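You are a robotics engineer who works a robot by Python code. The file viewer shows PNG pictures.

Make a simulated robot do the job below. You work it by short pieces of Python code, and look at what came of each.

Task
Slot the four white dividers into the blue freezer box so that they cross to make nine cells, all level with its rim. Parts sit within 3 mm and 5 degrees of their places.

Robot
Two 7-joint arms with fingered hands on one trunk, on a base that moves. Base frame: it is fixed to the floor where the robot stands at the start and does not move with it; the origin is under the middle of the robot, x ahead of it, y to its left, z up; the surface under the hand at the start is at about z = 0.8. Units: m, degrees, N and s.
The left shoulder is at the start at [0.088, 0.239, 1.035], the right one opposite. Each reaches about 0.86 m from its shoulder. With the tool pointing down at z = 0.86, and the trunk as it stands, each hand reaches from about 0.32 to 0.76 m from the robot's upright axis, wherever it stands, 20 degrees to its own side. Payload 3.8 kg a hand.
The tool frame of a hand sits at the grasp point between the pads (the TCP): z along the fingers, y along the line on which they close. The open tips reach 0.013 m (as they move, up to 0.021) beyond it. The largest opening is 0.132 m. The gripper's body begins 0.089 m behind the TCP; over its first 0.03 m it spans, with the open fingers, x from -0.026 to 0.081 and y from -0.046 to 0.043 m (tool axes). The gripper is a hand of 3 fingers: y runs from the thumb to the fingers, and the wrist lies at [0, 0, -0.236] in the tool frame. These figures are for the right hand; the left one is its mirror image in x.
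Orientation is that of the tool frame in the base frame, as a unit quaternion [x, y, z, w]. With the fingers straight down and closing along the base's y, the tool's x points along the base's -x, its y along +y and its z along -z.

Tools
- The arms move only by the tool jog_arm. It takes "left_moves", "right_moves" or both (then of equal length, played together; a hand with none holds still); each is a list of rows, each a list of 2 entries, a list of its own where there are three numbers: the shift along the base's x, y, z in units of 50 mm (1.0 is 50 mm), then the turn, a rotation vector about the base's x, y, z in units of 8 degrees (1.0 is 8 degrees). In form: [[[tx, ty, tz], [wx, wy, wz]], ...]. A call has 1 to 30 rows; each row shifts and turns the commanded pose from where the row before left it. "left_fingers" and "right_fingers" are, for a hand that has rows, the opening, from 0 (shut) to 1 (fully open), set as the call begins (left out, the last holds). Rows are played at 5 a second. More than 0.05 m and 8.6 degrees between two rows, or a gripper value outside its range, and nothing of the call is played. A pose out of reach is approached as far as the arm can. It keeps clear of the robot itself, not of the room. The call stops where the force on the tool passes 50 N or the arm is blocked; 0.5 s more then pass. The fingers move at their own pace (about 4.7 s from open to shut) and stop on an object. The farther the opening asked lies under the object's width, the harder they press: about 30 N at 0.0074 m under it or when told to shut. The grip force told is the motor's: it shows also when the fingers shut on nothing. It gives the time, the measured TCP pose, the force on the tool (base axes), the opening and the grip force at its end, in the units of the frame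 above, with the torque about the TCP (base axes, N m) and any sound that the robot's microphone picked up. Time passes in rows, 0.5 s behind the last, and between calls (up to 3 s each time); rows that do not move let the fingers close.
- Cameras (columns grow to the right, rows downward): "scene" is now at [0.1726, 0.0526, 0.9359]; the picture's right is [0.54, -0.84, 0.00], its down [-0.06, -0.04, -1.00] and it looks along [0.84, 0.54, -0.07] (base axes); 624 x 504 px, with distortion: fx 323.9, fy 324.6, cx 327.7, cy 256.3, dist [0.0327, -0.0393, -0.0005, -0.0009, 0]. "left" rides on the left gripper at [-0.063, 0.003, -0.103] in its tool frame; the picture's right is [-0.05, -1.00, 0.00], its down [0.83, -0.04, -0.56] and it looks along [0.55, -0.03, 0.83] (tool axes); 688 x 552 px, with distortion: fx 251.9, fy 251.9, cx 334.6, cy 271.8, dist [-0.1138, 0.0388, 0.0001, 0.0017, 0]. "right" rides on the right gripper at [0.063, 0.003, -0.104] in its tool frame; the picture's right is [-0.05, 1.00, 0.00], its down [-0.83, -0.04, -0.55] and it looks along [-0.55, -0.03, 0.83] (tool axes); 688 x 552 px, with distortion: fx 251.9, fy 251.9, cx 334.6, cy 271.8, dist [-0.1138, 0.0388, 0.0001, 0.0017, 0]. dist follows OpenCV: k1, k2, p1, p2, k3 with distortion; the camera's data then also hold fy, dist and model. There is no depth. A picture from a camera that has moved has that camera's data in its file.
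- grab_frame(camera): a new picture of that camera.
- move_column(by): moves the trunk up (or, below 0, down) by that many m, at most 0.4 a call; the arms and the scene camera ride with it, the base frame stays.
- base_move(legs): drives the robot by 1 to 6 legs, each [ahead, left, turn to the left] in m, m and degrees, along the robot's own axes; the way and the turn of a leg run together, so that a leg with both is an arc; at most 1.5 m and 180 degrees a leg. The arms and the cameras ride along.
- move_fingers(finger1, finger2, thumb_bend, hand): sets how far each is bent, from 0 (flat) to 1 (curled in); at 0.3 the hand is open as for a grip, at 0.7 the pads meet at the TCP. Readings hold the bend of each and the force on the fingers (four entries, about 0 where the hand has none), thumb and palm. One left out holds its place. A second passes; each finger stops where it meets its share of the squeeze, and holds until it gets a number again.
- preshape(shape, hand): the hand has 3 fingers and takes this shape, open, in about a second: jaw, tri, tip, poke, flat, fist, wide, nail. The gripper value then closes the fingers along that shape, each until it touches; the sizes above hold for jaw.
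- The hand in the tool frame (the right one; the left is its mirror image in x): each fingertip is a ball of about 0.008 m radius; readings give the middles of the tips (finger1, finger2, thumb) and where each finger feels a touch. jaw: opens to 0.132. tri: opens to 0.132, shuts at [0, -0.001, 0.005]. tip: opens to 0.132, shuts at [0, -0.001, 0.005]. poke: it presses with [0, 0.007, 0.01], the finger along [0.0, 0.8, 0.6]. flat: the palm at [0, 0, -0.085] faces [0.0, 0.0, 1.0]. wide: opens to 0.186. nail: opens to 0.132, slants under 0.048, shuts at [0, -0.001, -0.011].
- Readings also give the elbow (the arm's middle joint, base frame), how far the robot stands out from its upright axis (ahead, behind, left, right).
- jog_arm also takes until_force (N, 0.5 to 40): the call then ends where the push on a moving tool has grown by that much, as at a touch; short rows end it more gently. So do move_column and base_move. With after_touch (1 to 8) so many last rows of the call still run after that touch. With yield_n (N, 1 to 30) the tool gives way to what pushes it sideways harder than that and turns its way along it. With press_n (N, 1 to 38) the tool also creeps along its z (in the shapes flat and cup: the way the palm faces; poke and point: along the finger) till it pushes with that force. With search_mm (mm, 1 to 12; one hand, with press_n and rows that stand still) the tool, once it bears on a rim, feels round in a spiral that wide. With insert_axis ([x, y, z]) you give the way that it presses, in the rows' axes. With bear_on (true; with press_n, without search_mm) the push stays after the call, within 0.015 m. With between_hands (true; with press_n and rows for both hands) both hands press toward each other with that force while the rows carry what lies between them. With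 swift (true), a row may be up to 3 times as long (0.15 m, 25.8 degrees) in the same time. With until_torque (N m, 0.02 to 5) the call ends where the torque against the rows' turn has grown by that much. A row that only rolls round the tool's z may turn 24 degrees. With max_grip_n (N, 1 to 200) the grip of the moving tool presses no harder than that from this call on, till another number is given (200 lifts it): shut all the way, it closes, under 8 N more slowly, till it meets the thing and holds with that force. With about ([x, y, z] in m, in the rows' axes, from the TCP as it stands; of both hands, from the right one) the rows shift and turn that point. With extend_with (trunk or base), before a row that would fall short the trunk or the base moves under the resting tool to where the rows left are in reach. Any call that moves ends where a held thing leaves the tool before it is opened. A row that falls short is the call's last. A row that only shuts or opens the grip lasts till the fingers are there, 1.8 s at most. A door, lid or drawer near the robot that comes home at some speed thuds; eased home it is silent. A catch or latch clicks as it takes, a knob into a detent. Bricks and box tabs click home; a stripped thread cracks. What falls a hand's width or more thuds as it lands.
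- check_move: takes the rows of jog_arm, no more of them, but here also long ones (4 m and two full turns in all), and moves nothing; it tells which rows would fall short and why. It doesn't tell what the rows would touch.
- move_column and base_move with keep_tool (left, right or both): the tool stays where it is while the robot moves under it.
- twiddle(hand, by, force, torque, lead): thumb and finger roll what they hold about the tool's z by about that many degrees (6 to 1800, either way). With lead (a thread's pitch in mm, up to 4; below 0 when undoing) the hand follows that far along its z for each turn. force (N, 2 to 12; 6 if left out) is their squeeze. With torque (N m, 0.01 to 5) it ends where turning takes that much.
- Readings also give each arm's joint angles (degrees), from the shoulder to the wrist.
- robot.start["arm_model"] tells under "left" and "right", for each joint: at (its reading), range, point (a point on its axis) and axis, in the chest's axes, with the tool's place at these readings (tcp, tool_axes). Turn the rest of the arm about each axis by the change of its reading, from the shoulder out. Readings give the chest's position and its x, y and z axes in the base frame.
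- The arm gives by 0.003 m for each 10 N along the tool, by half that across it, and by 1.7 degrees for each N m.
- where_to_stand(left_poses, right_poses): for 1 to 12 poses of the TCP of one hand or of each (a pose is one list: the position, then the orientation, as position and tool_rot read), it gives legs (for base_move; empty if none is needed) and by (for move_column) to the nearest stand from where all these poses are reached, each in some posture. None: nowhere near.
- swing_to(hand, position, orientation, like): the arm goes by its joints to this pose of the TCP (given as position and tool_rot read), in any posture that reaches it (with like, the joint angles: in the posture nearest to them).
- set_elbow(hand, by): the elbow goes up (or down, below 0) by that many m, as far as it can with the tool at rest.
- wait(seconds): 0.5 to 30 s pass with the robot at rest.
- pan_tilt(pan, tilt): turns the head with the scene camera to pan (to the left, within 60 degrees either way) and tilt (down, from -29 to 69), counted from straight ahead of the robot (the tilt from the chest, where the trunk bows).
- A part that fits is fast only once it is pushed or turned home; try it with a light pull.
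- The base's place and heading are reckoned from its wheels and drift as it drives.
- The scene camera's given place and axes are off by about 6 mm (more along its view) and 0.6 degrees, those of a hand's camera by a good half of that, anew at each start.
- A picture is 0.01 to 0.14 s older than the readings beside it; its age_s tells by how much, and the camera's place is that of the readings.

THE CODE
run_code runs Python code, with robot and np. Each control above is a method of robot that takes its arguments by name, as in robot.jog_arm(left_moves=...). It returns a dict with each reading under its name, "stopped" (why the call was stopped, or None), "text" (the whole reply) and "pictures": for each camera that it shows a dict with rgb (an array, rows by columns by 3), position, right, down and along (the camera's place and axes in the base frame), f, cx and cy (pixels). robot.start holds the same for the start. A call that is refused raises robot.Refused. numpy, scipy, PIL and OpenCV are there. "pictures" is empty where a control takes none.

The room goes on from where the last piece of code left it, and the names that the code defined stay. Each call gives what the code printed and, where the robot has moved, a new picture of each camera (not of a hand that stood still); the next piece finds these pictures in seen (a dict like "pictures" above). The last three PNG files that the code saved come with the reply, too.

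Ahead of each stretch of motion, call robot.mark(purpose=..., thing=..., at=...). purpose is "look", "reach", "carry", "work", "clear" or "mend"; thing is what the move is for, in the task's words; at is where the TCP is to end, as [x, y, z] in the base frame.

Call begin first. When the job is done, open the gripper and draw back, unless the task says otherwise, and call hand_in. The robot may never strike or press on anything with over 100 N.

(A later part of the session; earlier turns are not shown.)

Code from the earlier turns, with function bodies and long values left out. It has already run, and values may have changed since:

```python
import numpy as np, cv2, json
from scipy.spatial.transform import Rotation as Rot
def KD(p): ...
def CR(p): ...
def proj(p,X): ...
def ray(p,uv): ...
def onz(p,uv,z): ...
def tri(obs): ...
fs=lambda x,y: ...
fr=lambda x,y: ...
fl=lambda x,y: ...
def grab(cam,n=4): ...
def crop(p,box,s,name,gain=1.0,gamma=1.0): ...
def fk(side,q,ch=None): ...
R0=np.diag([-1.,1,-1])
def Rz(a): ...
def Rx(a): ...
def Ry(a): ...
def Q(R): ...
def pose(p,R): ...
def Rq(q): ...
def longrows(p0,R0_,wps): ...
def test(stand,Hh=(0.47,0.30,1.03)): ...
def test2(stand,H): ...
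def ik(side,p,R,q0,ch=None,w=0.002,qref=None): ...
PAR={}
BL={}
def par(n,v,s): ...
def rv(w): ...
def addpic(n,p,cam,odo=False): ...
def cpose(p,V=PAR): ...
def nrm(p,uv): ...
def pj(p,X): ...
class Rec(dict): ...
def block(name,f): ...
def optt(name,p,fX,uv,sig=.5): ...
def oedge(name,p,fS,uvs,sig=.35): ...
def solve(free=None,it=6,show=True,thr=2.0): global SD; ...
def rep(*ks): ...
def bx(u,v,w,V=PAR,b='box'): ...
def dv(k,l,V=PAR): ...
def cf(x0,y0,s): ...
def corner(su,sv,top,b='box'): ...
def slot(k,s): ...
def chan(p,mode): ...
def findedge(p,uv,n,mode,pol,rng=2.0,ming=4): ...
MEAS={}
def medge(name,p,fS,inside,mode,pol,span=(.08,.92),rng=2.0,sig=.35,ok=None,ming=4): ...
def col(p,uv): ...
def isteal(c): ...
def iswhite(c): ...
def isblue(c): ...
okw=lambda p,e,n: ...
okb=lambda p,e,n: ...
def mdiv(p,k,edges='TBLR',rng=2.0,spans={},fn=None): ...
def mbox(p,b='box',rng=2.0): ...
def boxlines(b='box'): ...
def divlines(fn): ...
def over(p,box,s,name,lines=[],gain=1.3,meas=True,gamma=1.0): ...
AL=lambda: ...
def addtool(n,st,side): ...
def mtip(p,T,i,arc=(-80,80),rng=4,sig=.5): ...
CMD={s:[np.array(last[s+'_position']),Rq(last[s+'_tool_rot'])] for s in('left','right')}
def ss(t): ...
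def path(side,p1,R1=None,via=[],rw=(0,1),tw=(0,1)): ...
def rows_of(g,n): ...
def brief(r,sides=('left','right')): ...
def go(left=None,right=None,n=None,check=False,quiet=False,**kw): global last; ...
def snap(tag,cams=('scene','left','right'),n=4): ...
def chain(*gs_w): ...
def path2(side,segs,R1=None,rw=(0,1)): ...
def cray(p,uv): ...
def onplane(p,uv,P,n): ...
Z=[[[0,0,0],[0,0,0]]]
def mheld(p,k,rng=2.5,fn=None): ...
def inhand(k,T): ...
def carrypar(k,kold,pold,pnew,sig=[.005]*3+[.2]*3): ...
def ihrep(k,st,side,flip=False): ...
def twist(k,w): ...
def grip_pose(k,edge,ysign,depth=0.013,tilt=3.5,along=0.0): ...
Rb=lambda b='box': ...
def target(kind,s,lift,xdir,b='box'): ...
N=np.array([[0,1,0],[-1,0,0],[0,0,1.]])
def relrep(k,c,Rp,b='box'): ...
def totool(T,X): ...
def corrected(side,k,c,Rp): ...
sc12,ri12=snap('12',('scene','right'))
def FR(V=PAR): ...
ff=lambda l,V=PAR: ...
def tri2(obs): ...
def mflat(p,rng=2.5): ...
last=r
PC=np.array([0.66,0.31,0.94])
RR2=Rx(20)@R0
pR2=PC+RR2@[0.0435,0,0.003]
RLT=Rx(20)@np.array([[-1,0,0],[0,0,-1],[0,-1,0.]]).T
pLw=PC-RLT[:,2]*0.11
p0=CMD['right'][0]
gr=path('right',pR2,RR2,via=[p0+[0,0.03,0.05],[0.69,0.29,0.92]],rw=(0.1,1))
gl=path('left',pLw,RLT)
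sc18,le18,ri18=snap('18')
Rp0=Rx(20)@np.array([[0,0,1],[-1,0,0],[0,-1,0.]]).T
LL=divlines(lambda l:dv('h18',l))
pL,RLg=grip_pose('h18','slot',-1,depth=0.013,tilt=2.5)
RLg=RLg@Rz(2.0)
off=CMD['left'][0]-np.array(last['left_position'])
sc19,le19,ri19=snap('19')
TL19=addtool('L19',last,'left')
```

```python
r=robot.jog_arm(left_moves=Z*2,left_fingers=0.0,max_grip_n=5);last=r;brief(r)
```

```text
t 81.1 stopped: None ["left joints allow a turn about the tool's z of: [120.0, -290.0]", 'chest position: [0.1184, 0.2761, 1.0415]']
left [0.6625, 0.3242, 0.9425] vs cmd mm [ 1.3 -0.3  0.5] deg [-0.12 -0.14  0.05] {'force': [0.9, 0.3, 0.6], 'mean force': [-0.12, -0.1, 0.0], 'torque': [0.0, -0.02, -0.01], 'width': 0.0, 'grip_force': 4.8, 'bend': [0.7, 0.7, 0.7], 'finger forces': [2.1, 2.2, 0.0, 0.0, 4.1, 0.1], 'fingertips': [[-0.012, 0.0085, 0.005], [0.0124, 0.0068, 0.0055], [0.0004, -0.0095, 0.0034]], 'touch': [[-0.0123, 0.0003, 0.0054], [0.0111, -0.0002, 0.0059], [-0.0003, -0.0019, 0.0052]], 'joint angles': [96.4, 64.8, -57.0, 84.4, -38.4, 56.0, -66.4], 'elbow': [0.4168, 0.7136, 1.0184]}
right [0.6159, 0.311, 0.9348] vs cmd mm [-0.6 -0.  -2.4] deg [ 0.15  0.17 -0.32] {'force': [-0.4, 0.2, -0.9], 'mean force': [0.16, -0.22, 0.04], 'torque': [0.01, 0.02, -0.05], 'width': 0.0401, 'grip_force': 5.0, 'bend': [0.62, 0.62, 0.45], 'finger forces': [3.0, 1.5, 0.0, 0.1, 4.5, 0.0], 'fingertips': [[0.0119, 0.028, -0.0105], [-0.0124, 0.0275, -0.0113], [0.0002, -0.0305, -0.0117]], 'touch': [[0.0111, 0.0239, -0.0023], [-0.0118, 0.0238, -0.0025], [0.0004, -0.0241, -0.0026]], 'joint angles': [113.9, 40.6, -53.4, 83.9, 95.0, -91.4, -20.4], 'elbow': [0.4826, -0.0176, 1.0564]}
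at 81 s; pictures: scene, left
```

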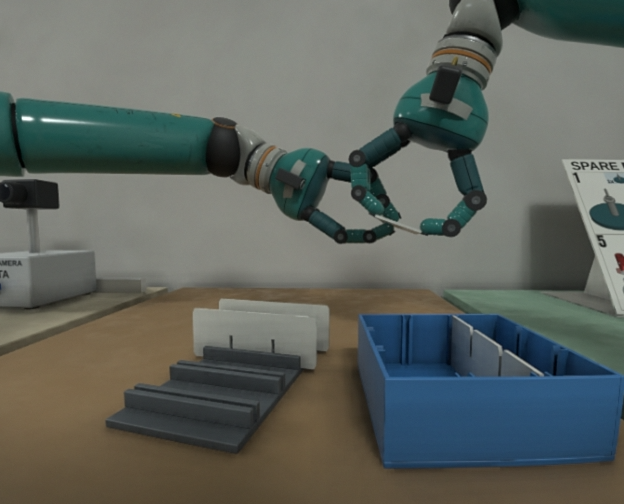

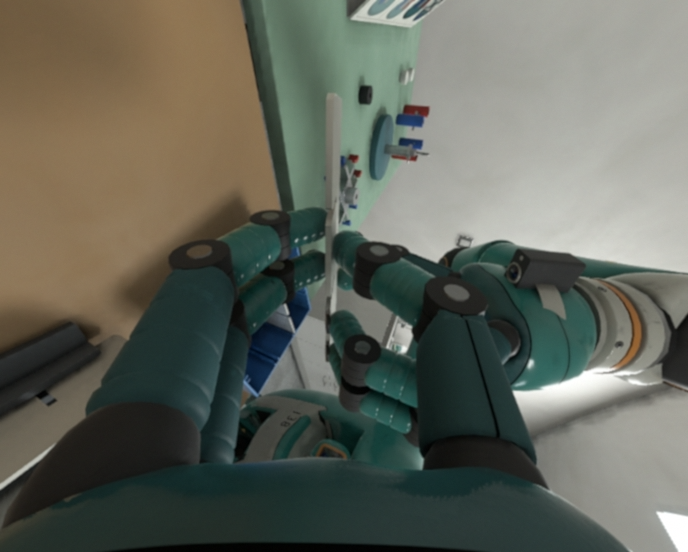

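```python
p0=CMD['right'][0];PARK=np.array([0.49,0.04,0.985])
robot.mark(purpose="clear",thing="fallen white divider",at=PARK.tolist())
gr=path2('right',[(p0+RR2@[0.06,0,-0.035],0.17,0.62),(PARK,0.42,1)],Rx(32)@R0,(0.42,1))
go(right=gr,n=20,right_fingers=0.42)
assert last['left_finger forces'][4]>2
c,Rp=target('low',1,0.0482+0.012,-1)
M=rv(np.radians([3.3,0,-2.1]))@N
Rt=Rp@M.T;pt=c-Rt@[.0015,-.0014,.016]
robot.mark(purpose="carry",thing="recovered white divider",at=(pt-[0,0,0.06]).tolist())
go(left=path2('left',[([pt[0],pt[1],0.945],0,0.9),(pt,0.5,1)],Rt,(0,0.85)),n=22)
sc20,le20=snap('20',('scene','left'))
par('h20',np.r_[c,Rot.from_matrix(Rp).as_rotvec()],[.004]*3+[.15]*3);PAR['h20'][:3]+=np.array(last['left_position'])-pt
for rng in(4,3,2):
    mbox(sc20,'box2',rng);mbox(le20,'box2',rng)
    for kk in('d2','d3'): mdiv(le20,kk,'T',rng);mdiv(sc20,kk,'L' if kk=='d2' else 'TR')
    mdiv(sc20,'h20','TBLR',rng);mheld(le20,'h20',rng);solve(free=['h20','n_sc20','n_le20'],it=3)
relrep('h20',c,Rp);ihrep('h20',last,'left');rep('n_sc20','n_le20')
LL=boxlines('box2')+divlines(lambda l:dv('h20',l))
over(le20,(210,70,500,375),5,'a.png',LL);over(sc20,(350,245,560,400),7,'b.png',LL,1.5)
```

```text
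t 86.4 stopped: None ["right joints allow a turn about the tool's z of: [220.0, -140.0]", 'chest position: [0.1185, 0.2762, 1.0413]']
left [0.6625, 0.3242, 0.9424] vs cmd mm [ 1.3 -0.3  0.4] deg [-0.12 -0.14  0.05] {'force': [0.1, 0.4, 0.1], 'torque': [0.01, 0.01, -0.01], 'width': 0.0, 'grip_force': 4.7, 'bend': [0.7, 0.7, 0.7], 'finger forces': [2.4, 2.5, 0.0, 0.0, 4.7, 0.1], 'fingertips': [[-0.0124, 0.0071, 0.0049], [0.0124, 0.0068, 0.0055], [0.0004, -0.0095, 0.0034]], 'touch': [[-0.0123, 0.0012, 0.0053], [0.0111, 0.0, 0.0049], [-0.0001, -0.0024, 0.0053]], 'joint angles': [96.4, 64.8, -57.0, 84.4, -38.4, 56.0, -66.4], 'elbow': [0.4168, 0.7136, 1.0184]}
right [0.488, 0.0406, 0.9827] vs cmd mm [-2.   0.6 -2.3] deg [-0.09  0.06 -0.22] {'force': [-0.9, -0.8, 0.0], 'torque': [0.01, 0.0, 0.0], 'width': 0.0546, 'grip_force': 0.1, 'bend': [0.56, 0.55, 0.42], 'finger forces': [0.1, 0.0, 0.1, 0.0, 0.0, 0.1], 'fingertips': [[0.0125, 0.0353, -0.0059], [-0.0124, 0.0367, -0.006], [0.0011, -0.036, -0.0069]], 'joint angles': [74.1, 98.8, -20.1, 115.6, 130.3, -82.5, -43.8], 'elbow': [0.2655, -0.2614, 1.0955]}
t 91.0 stopped: None ["left joints allow a turn about the tool's z of: [180.0, -190.0]", 'chest position: [0.1184, 0.2761, 1.0414]']
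left [0.5165, 0.2852, 0.9038] vs cmd mm [-0.4  0.7 -0. ] deg [ 0.02  0.28 -0.01] {'force': [-0.5, 0.2, 0.4], 'torque': [-0.02, -0.01, 0.01], 'width': 0.0, 'grip_force': 5.4, 'bend': [0.7, 0.7, 0.7], 'finger forces': [2.3, 2.7, 0.1, 0.0, 5.0, 0.1], 'fingertips': [[-0.0125, 0.0081, 0.0064], [0.0124, 0.0068, 0.0055], [-0.0003, -0.008, 0.0049]], 'touch': [[-0.0124, 0.0015, 0.0055], [0.0104, 0.0006, 0.0051], [0.0004, -0.0008, 0.0047]], 'joint angles': [138.2, 45.3, -88.9, 101.9, -68.5, 84.8, 5.6], 'elbow': [0.4613, 0.5651, 1.1747]}
right [0.488, 0.0407, 0.9825] vs cmd mm [-2.   0.7 -2.5] deg [-0.2   0.06 -0.22] {'force': [0.4, -0.3, -0.1], 'torque': [0.0, 0.01, 0.0], 'width': 0.0546, 'grip_force': 0.1, 'bend': [0.56, 0.55, 0.42], 'finger forces': [0.0, 0.1, 0.0, 0.0, 0.1, 0.0], 'fingertips': [[0.0125, 0.0353, -0.0059], [-0.0124, 0.0367, -0.006], [0.0011, -0.036, -0.0069]], 'joint angles': [74.2, 98.7, -20.2, 115.6, 130.1, -82.6, -43.7], 'elbow': [0.264, -0.2606, 1.0958]}
bad: [('sc20:box2i2', 2.0), ('le20:box2i1', 2.2), ('sc20:h20T', 3.0), ('sc20:h20L', 9.5), ('sc20:h20R', 2.6), ('le20:h20s-1', 8.5), ('le20:h20near', 2.2)]
bad: [('sc20:box2i2', 2.2), ('le20:box2o1', 2.2), ('le20:box2i1', 8.9), ('sc20:h20T', 3.0), ('sc20:h20L', 12.8), ('sc20:h20R', 3.8), ('le20:h20s-1', 7.3)]
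bad: [('le20:box2i1', 9.2), ('sc20:h20L', 2.6)]
h20 vs target, box axes mm [ 4.43 -1.16 -0.13] deg [0.45 1.54 0.3 ] sd [0.0007 0.0001 0.0003 0.0052 0.005  0.0078]
h20 in hand mm [-3.3 -3.2 16. ] rot about tool xyz deg [ 2.96  1.29 -2.37]
n_sc20 [ 0.0001  0.0003  0.      0.0004  0.0003 -0.0002] +- [0.0002 0.0002 0.0002 0.0008 0.0008 0.0007]
n_le20 [ 0.001  -0.0007 -0.     -0.0017 -0.0008  0.0017] +- [0.0002 0.0002 0.0001 0.0009 0.0009 0.0006]
at 91 s; pictures: scene, right, left, a.png, b.png
```

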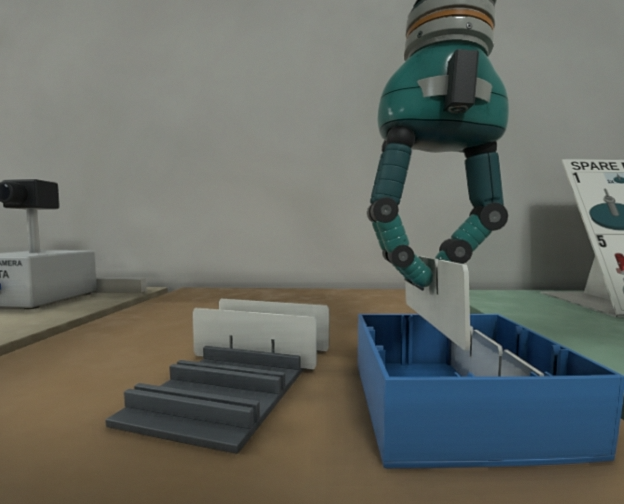

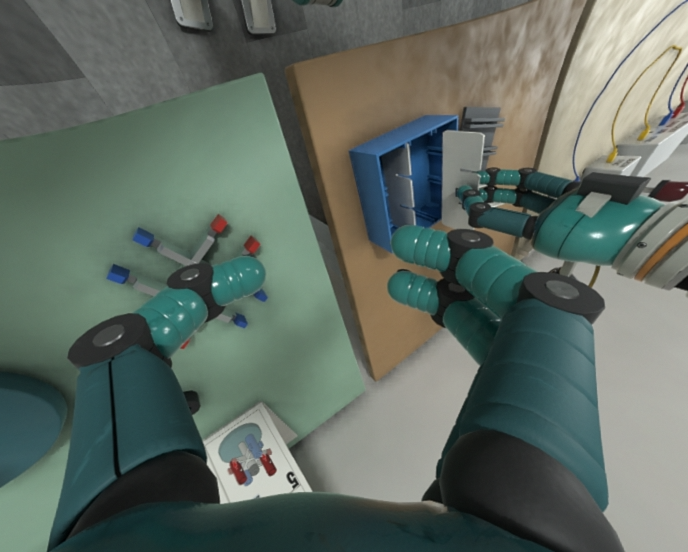

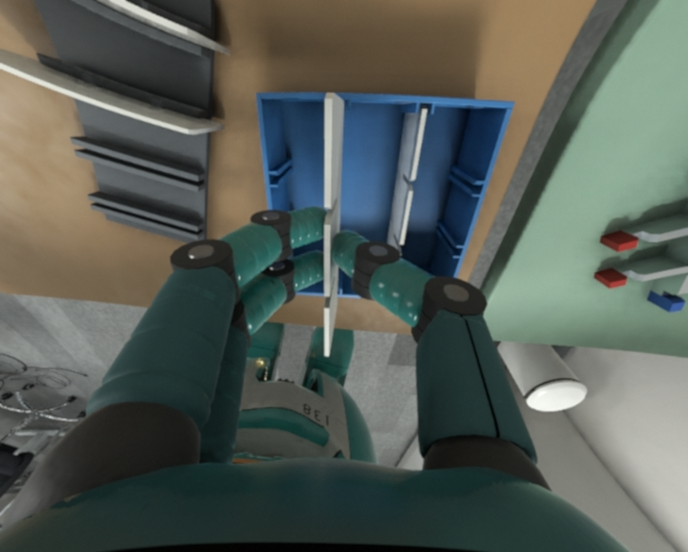

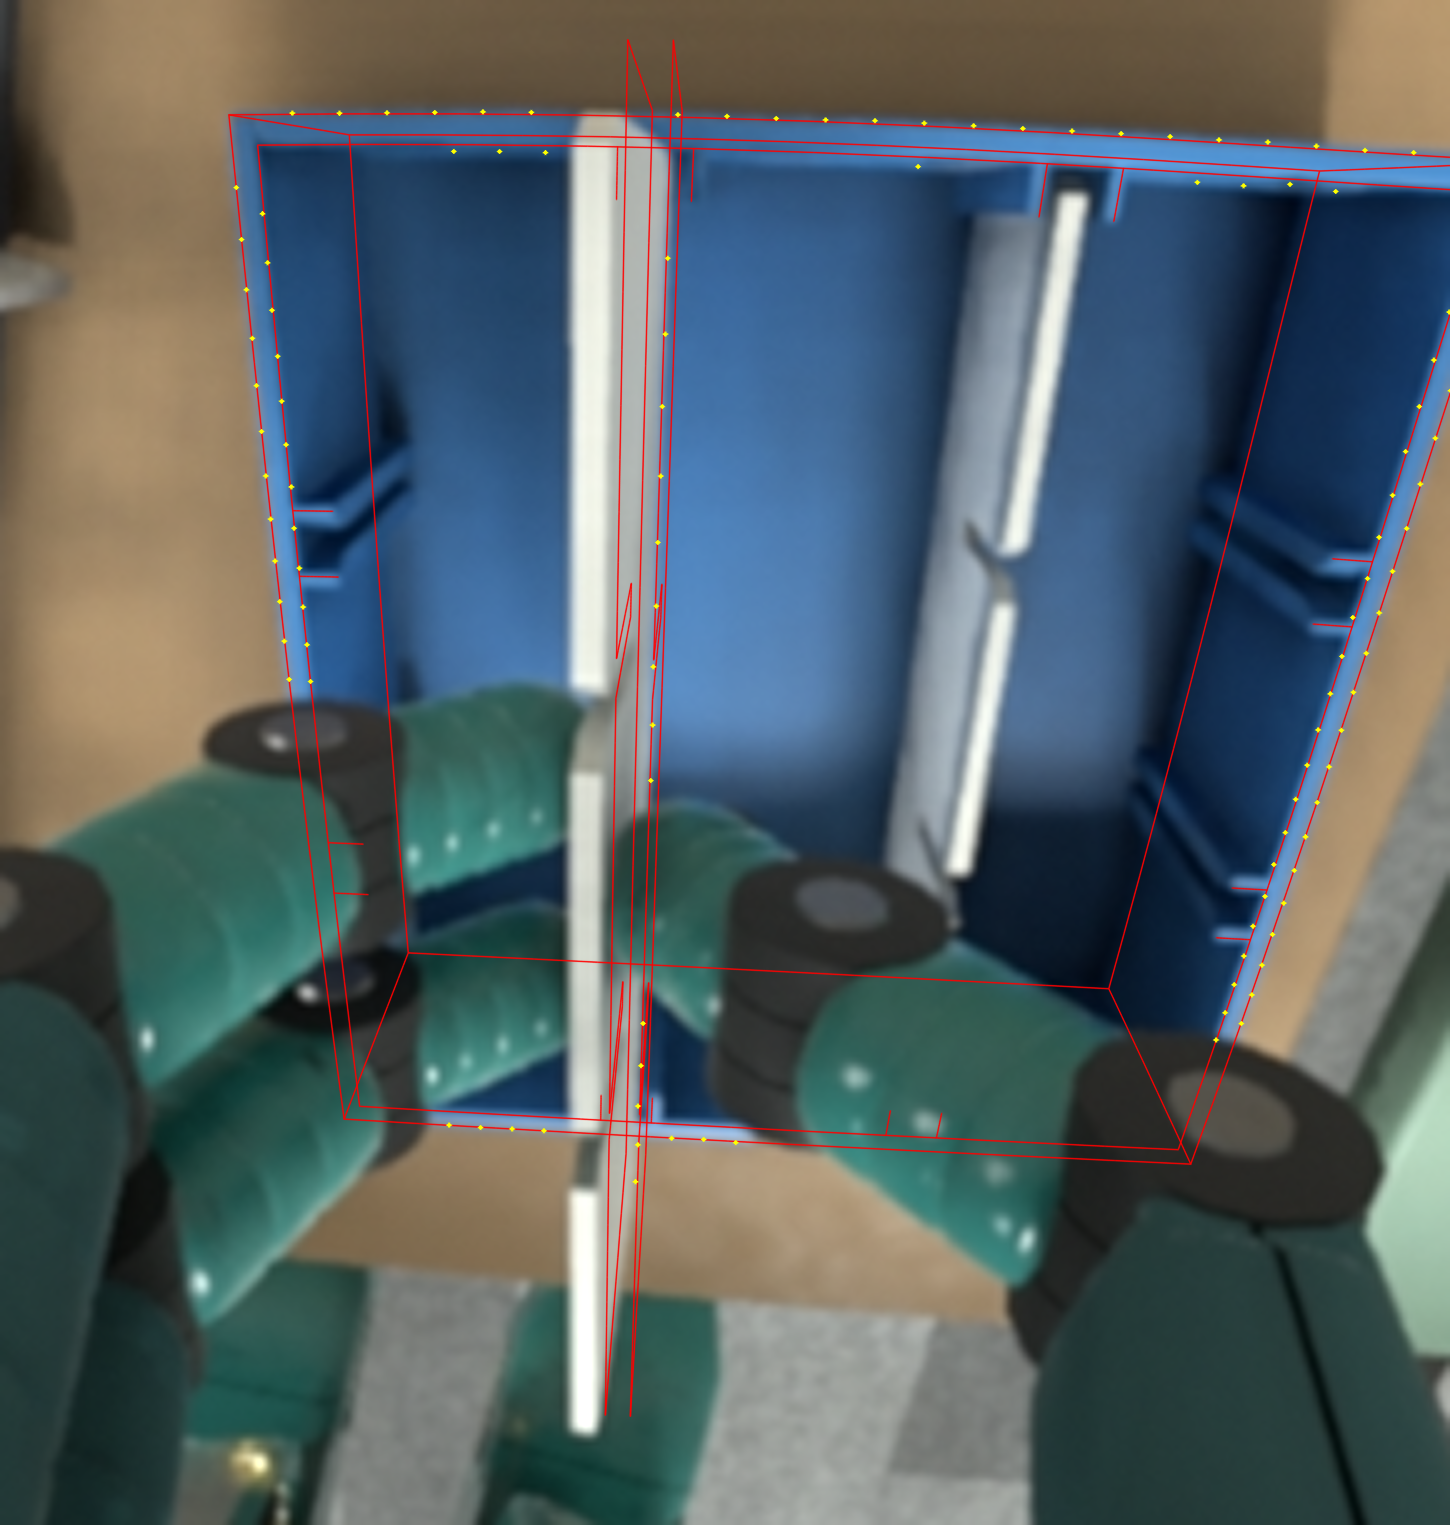

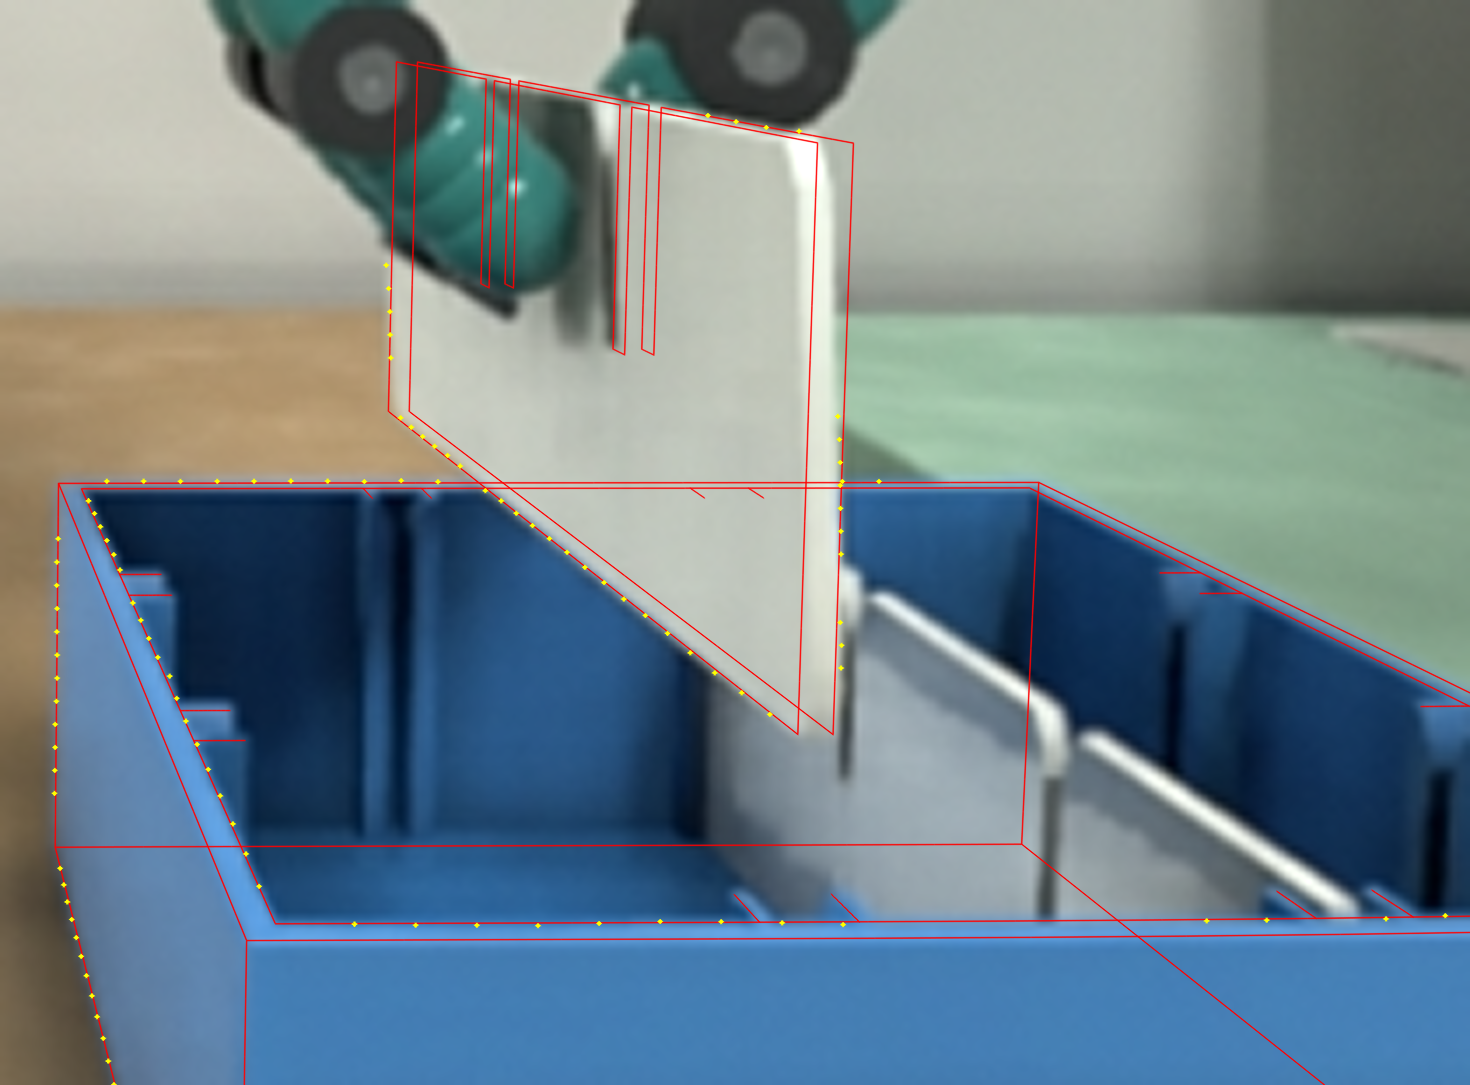

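```python
ri20,=snap('20',('right',))
def drop(pred):
    for k in[k for k in BL if pred(k)]: BL.pop(k);MEAS.pop(k,None)
drop(lambda k:any(':'+h in k for h in('h20','h9','h10','h18','h6','h3','f')) or k in('le3:a','le3:b','le20:box2i1','ri12:boxi3'))
par('h20',np.r_[c,Rot.from_matrix(Rp).as_rotvec()],[.004]*3+[.15]*3)
f=cf(210,70,5);f2=cf(350,245,7);D=PAR['dd']
optt('m1',le20,lambda V:dv('h20',[0,-(D[0]-.0022),-D[1]],V),f(595,143))
optt('m2',le20,lambda V:dv('h20',[0,(D[0]-.0022),-D[1]],V),f(584,1433))
optt('m3',sc20,lambda V:dv('h20',[0,(D[0]-.0022),D[1]],V),f2(812,733))
solve(free=['h20','n_le20'],it=4);drop(lambda k:k.endswith((':m1',':m2',':m3')))
for rng in(3,2,2):
    mbox(ri20,'box2',rng);mdiv(ri20,'h20','TBL',rng)
    mdiv(sc20,'h20','TBLR',rng,spans={'L':(.3,.7)});mheld(le20,'h20',rng);solve(free=['h20','n_sc20','n_le20','n_ri20'],it=3)
relrep('h20',c,Rp)
drop(lambda k:k.startswith(('ri12:box','sc12:box')));mbox(ri12,'box2',4);mbox(sc12,'box2');drop(lambda k:k=='ri12:box2i3')
import time;t0=time.time();solve(it=3,thr=3.5);print(time.time()-t0)
rep('cam_scene','cam_left','cam_right','box','box2','bd','dd','ch','d2','d3','n_le20')
c,Rp=target('low',1,0.0482+0.012,-1,'box2');relrep('h20',c,Rp);ihrep('h20',last,'left')
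LL=boxlines('box2')+divlines(lambda l:dv('h20',l))
over(le20,(240,70,530,375),4,'a.png',LL);over(sc20,(350,245,560,400),7,'b.png',LL,1.5);over(ri20,(340,100,510,260),7,'c.png',LL)
```

```text
bad: []
bad: [('ri20:h20B', 6.2)]
bad: [('ri20:h20L', 2.0), ('sc20:h20B', 2.0)]
bad: [('ri20:h20L', 2.0), ('sc20:h20B', 2.1)]
h20 vs target, box axes mm [0.12 1.06 0.76] deg [-2.62  1.54  0.06] sd [0.0001 0.0001 0.0002 0.0027 0.0025 0.0043]
bad: [('ri2:tipR20', 5.7)]
1.1256792545318604
cam_scene [-0.0026 -0.0015  0.0091  0.0011 -0.0024 -0.0023] +- [0.0004 0.0002 0.0003 0.0006 0.0012 0.0006]
cam_left [ 0.002   0.0038  0.0043 -0.0014  0.0022 -0.0033] +- [0.0003 0.0003 0.0003 0.0008 0.0011 0.001 ]
cam_right [ 0.0029 -0.0002  0.0049  0.0029  0.0046  0.0036] +- [0.0003 0.0003 0.0003 0.0009 0.001  0.001 ]
box [0.5206 0.2624 0.7999 0.2484] +- [0.0003 0.0003 0.0002 0.0012]
box2 [0.5205 0.2626 0.8    0.2476] +- [0.0003 0.0003 0.0001 0.0012]
bd [0.068  0.0517 0.0029 0.0225 0.004  0.005 ] +- [0.0001 0.0001 0.     0.003  0.002  0.003 ]
dd [0.0643 0.0243 0.0014 0.022  0.0016 0.0003] +- [0.0001 0.0001 0.     0.0002 0.001  0.0003]
ch [0.0023 0.0027] +- [0.0004 0.0013]
d2 [ 0.5432  0.4441  0.8299  0.      0.0041 -0.0299] +- [0.0003 0.0002 0.0002 0.0016 0.004  0.0014]
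d3 [ 0.5881  0.4429  0.8298  0.0002  0.0085 -0.0307] +- [0.0003 0.0002 0.0002 0.0013 0.0061 0.0016]
n_le20 [-0.0001 -0.0006 -0.0002 -0.0004 -0.0005  0.0003] +- [0.0003 0.0003 0.0003 0.0009 0.001  0.0008]
h20 vs target, box axes mm [0.15 0.71 0.8 ] deg [-2.7   1.43  0.09] sd [0.0003 0.0003 0.0002 0.0029 0.003  0.0047]
h20 in hand mm [ 1.4 -1.2 15.4] rot about tool xyz deg [ 6.11  1.11 -2.05]
at 91 s; pictures: a.png, b.png, c.png
```

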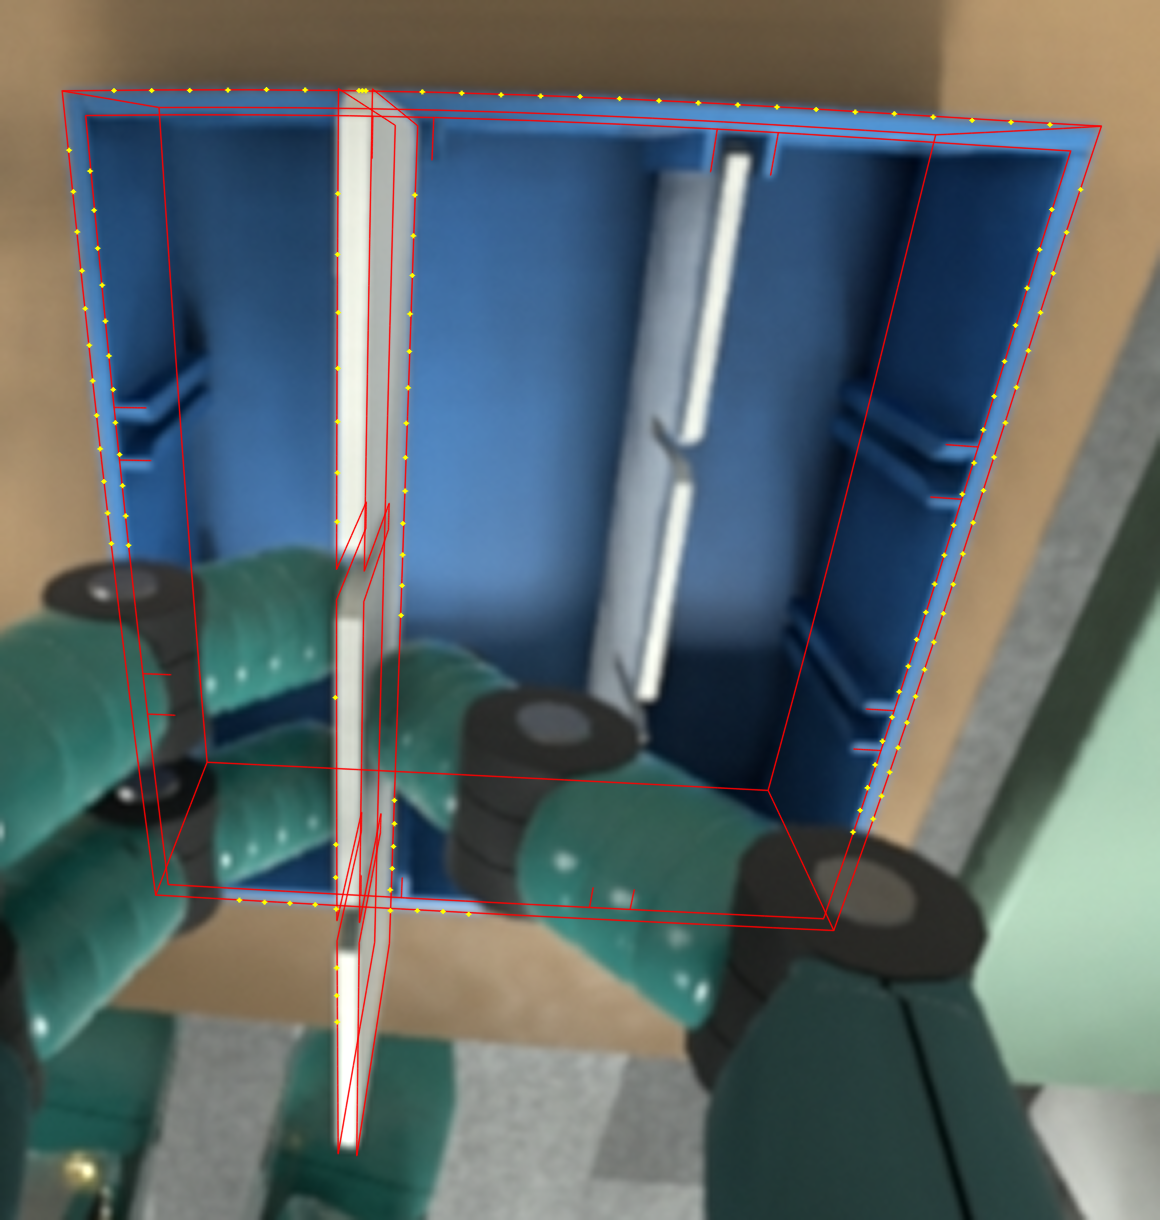

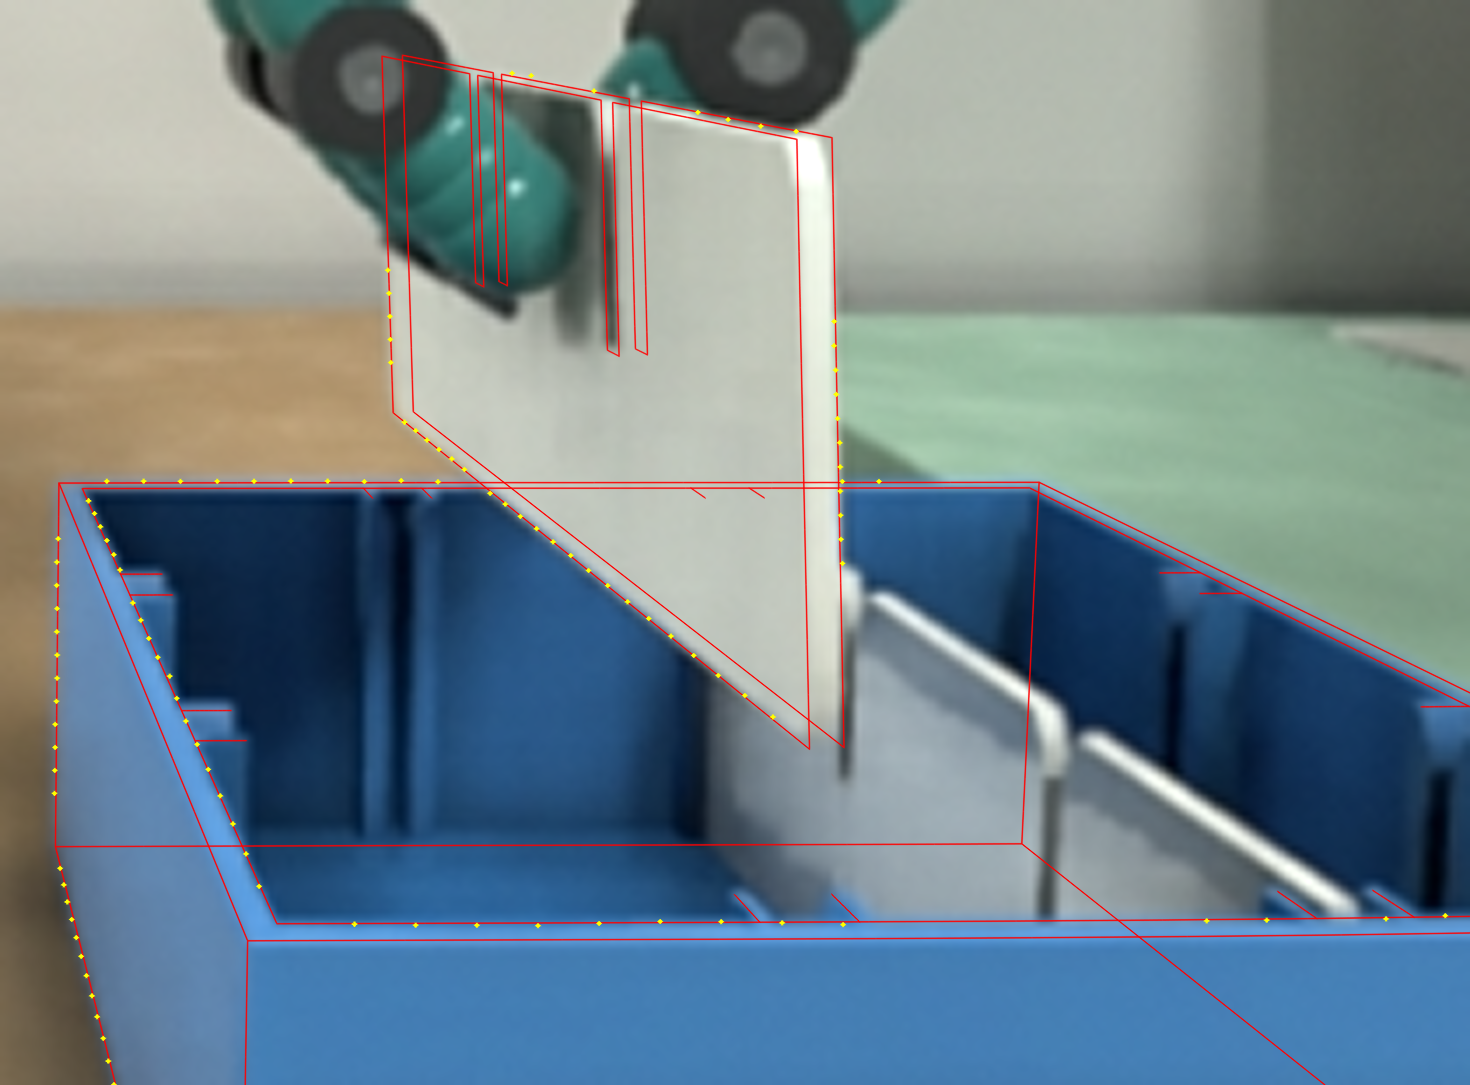

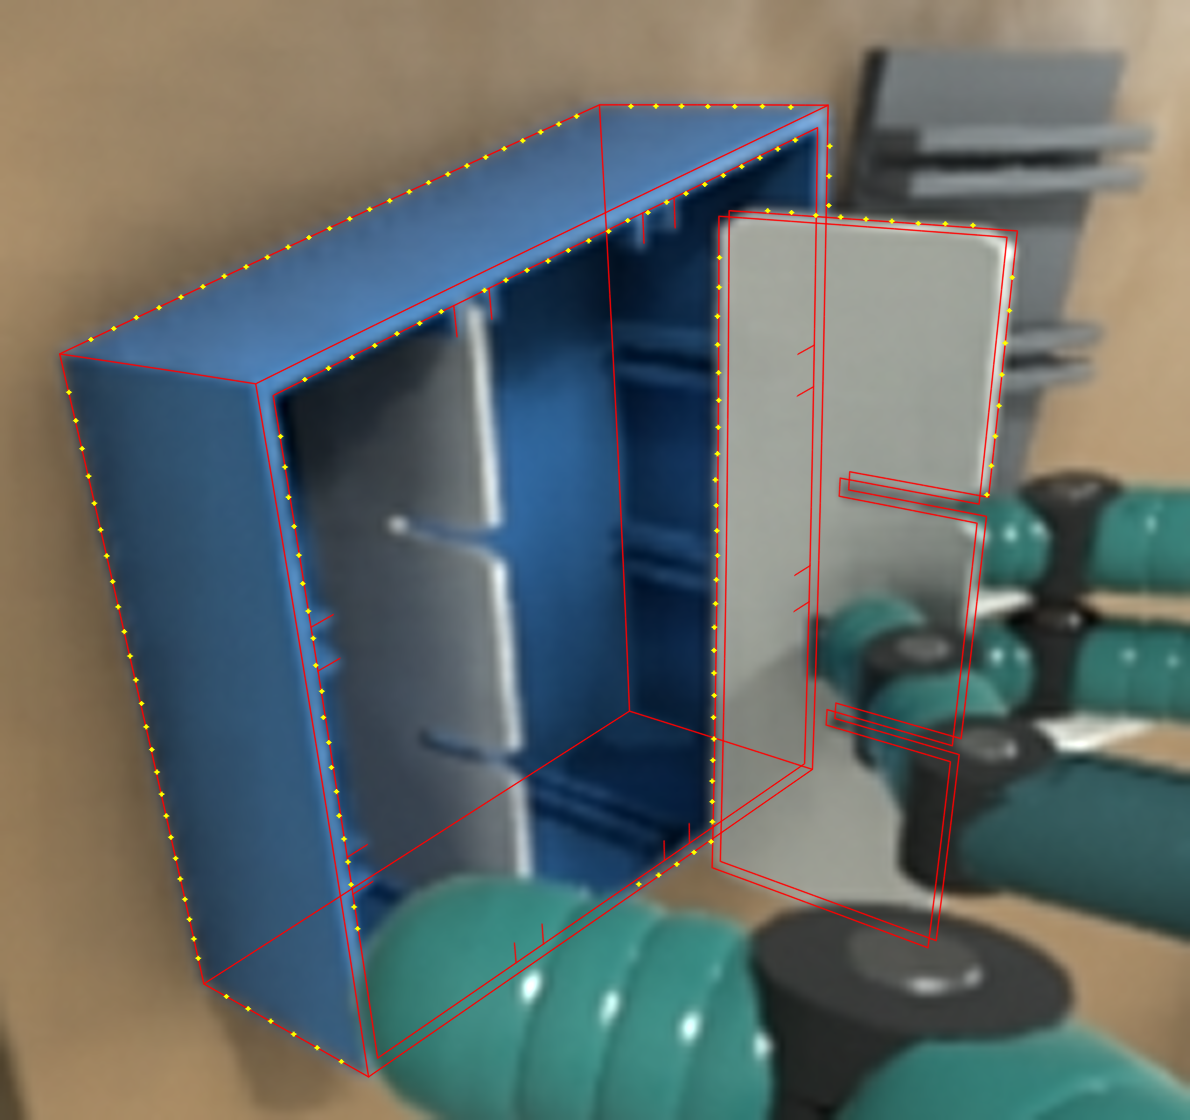

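```python
c0,Rp=target('low',1,0.0,-1,'box2')
pe,Re=corrected('left','h20',c0,Rp);p0=CMD['left'][0]
robot.mark(purpose="carry",thing="recovered white divider",at=pe.tolist())
g=path2('left',[([pe[0],pe[1],p0[2]],0,0.2),(pe+[0,0,0.0005],0,1)],Re,(0,0.2))
go(left=g,n=28,until_force=3.0)
sc21,le21,ri21=snap('21')
par('h21',np.r_[c0,Rot.from_matrix(Rp).as_rotvec()],[.002]*3+[.03]*3);par('box3',PAR['box2'],[.003,.003,.0001,.03])
for rng in(4,2):
    for p in(sc21,le21,ri21): mbox(p,'box3',rng)
    drop(lambda k:k=='le21:box3i1')
    for kk in('d2','d3'): mdiv(sc21,kk,'L' if kk=='d2' else 'TR')
    mdiv(sc21,'h21','B',rng);mdiv(ri21,'h21','B',rng);mheld(le21,'h21',rng);solve(free=['h21','box3','n_sc21','n_ri21','n_le21'],it=3)
relrep('h21',*target('low',1,0.0,-1,'box3'));rep('box3')
LL=boxlines('box3')+divlines(lambda l:dv('h21',l))
over(le21,(200,60,620,400),3,'a.png',LL);crop(sc21,(350,295,624,400),6,'b.png',1.6)
```

```text
t 96.8 stopped: None ["left joints allow a turn about the tool's z of: [180.0, -190.0]", 'chest position: [0.1184, 0.2761, 1.0414]']
left [0.5158, 0.2841, 0.8446] vs cmd mm [-1.   1.2  1.3] deg [0.03 0.05 0.05] {'force': [0.0, -0.7, 0.5], 'torque': [0.01, 0.0, 0.01], 'width': 0.0, 'grip_force': 4.5, 'bend': [0.7, 0.7, 0.7], 'finger forces': [2.9, 2.1, 0.1, 0.0, 5.2, 0.0], 'fingertips': [[-0.012, 0.006, 0.0067], [0.0115, 0.0067, 0.0055], [0.0, -0.0093, 0.0042]], 'touch': [[-0.0116, 0.0018, 0.0054], [0.0112, -0.0001, 0.0053], [-0.0002, -0.002, 0.0053]], 'joint angles': [133.9, 41.4, -92.7, 102.7, -74.9, 81.6, 8.9], 'elbow': [0.4733, 0.5445, 1.1439]}
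right [0.488, 0.0407, 0.9824] vs cmd mm [-2.   0.7 -2.6] deg [-0.09  0.06 -0.22] {'force': [-0.3, 0.4, -0.3], 'torque': [0.01, 0.0, 0.03], 'width': 0.0546, 'grip_force': 0.0, 'bend': [0.56, 0.55, 0.42], 'finger forces': [0.0, 0.0, 0.0, 0.0, 0.0, 0.0], 'fingertips': [[0.0125, 0.0353, -0.0059], [-0.0124, 0.0367, -0.006], [0.0011, -0.036, -0.0069]], 'joint angles': [74.2, 98.7, -20.2, 115.6, 130.1, -82.6, -43.7], 'elbow': [0.264, -0.2606, 1.0958]}
bad: []
bad: []
h21 vs target, box axes mm [-0.95  0.25  0.65] deg [ 0.19 -0.43 -0.33] sd [0.0003 0.0005 0.0002 0.0109 0.0086 0.0259]
box3 [0.5207 0.2625 0.8    0.2477] +- [0.0003 0.0002 0.0001 0.0013]
at 97 s; pictures: scene, left, a.png, b.png
```

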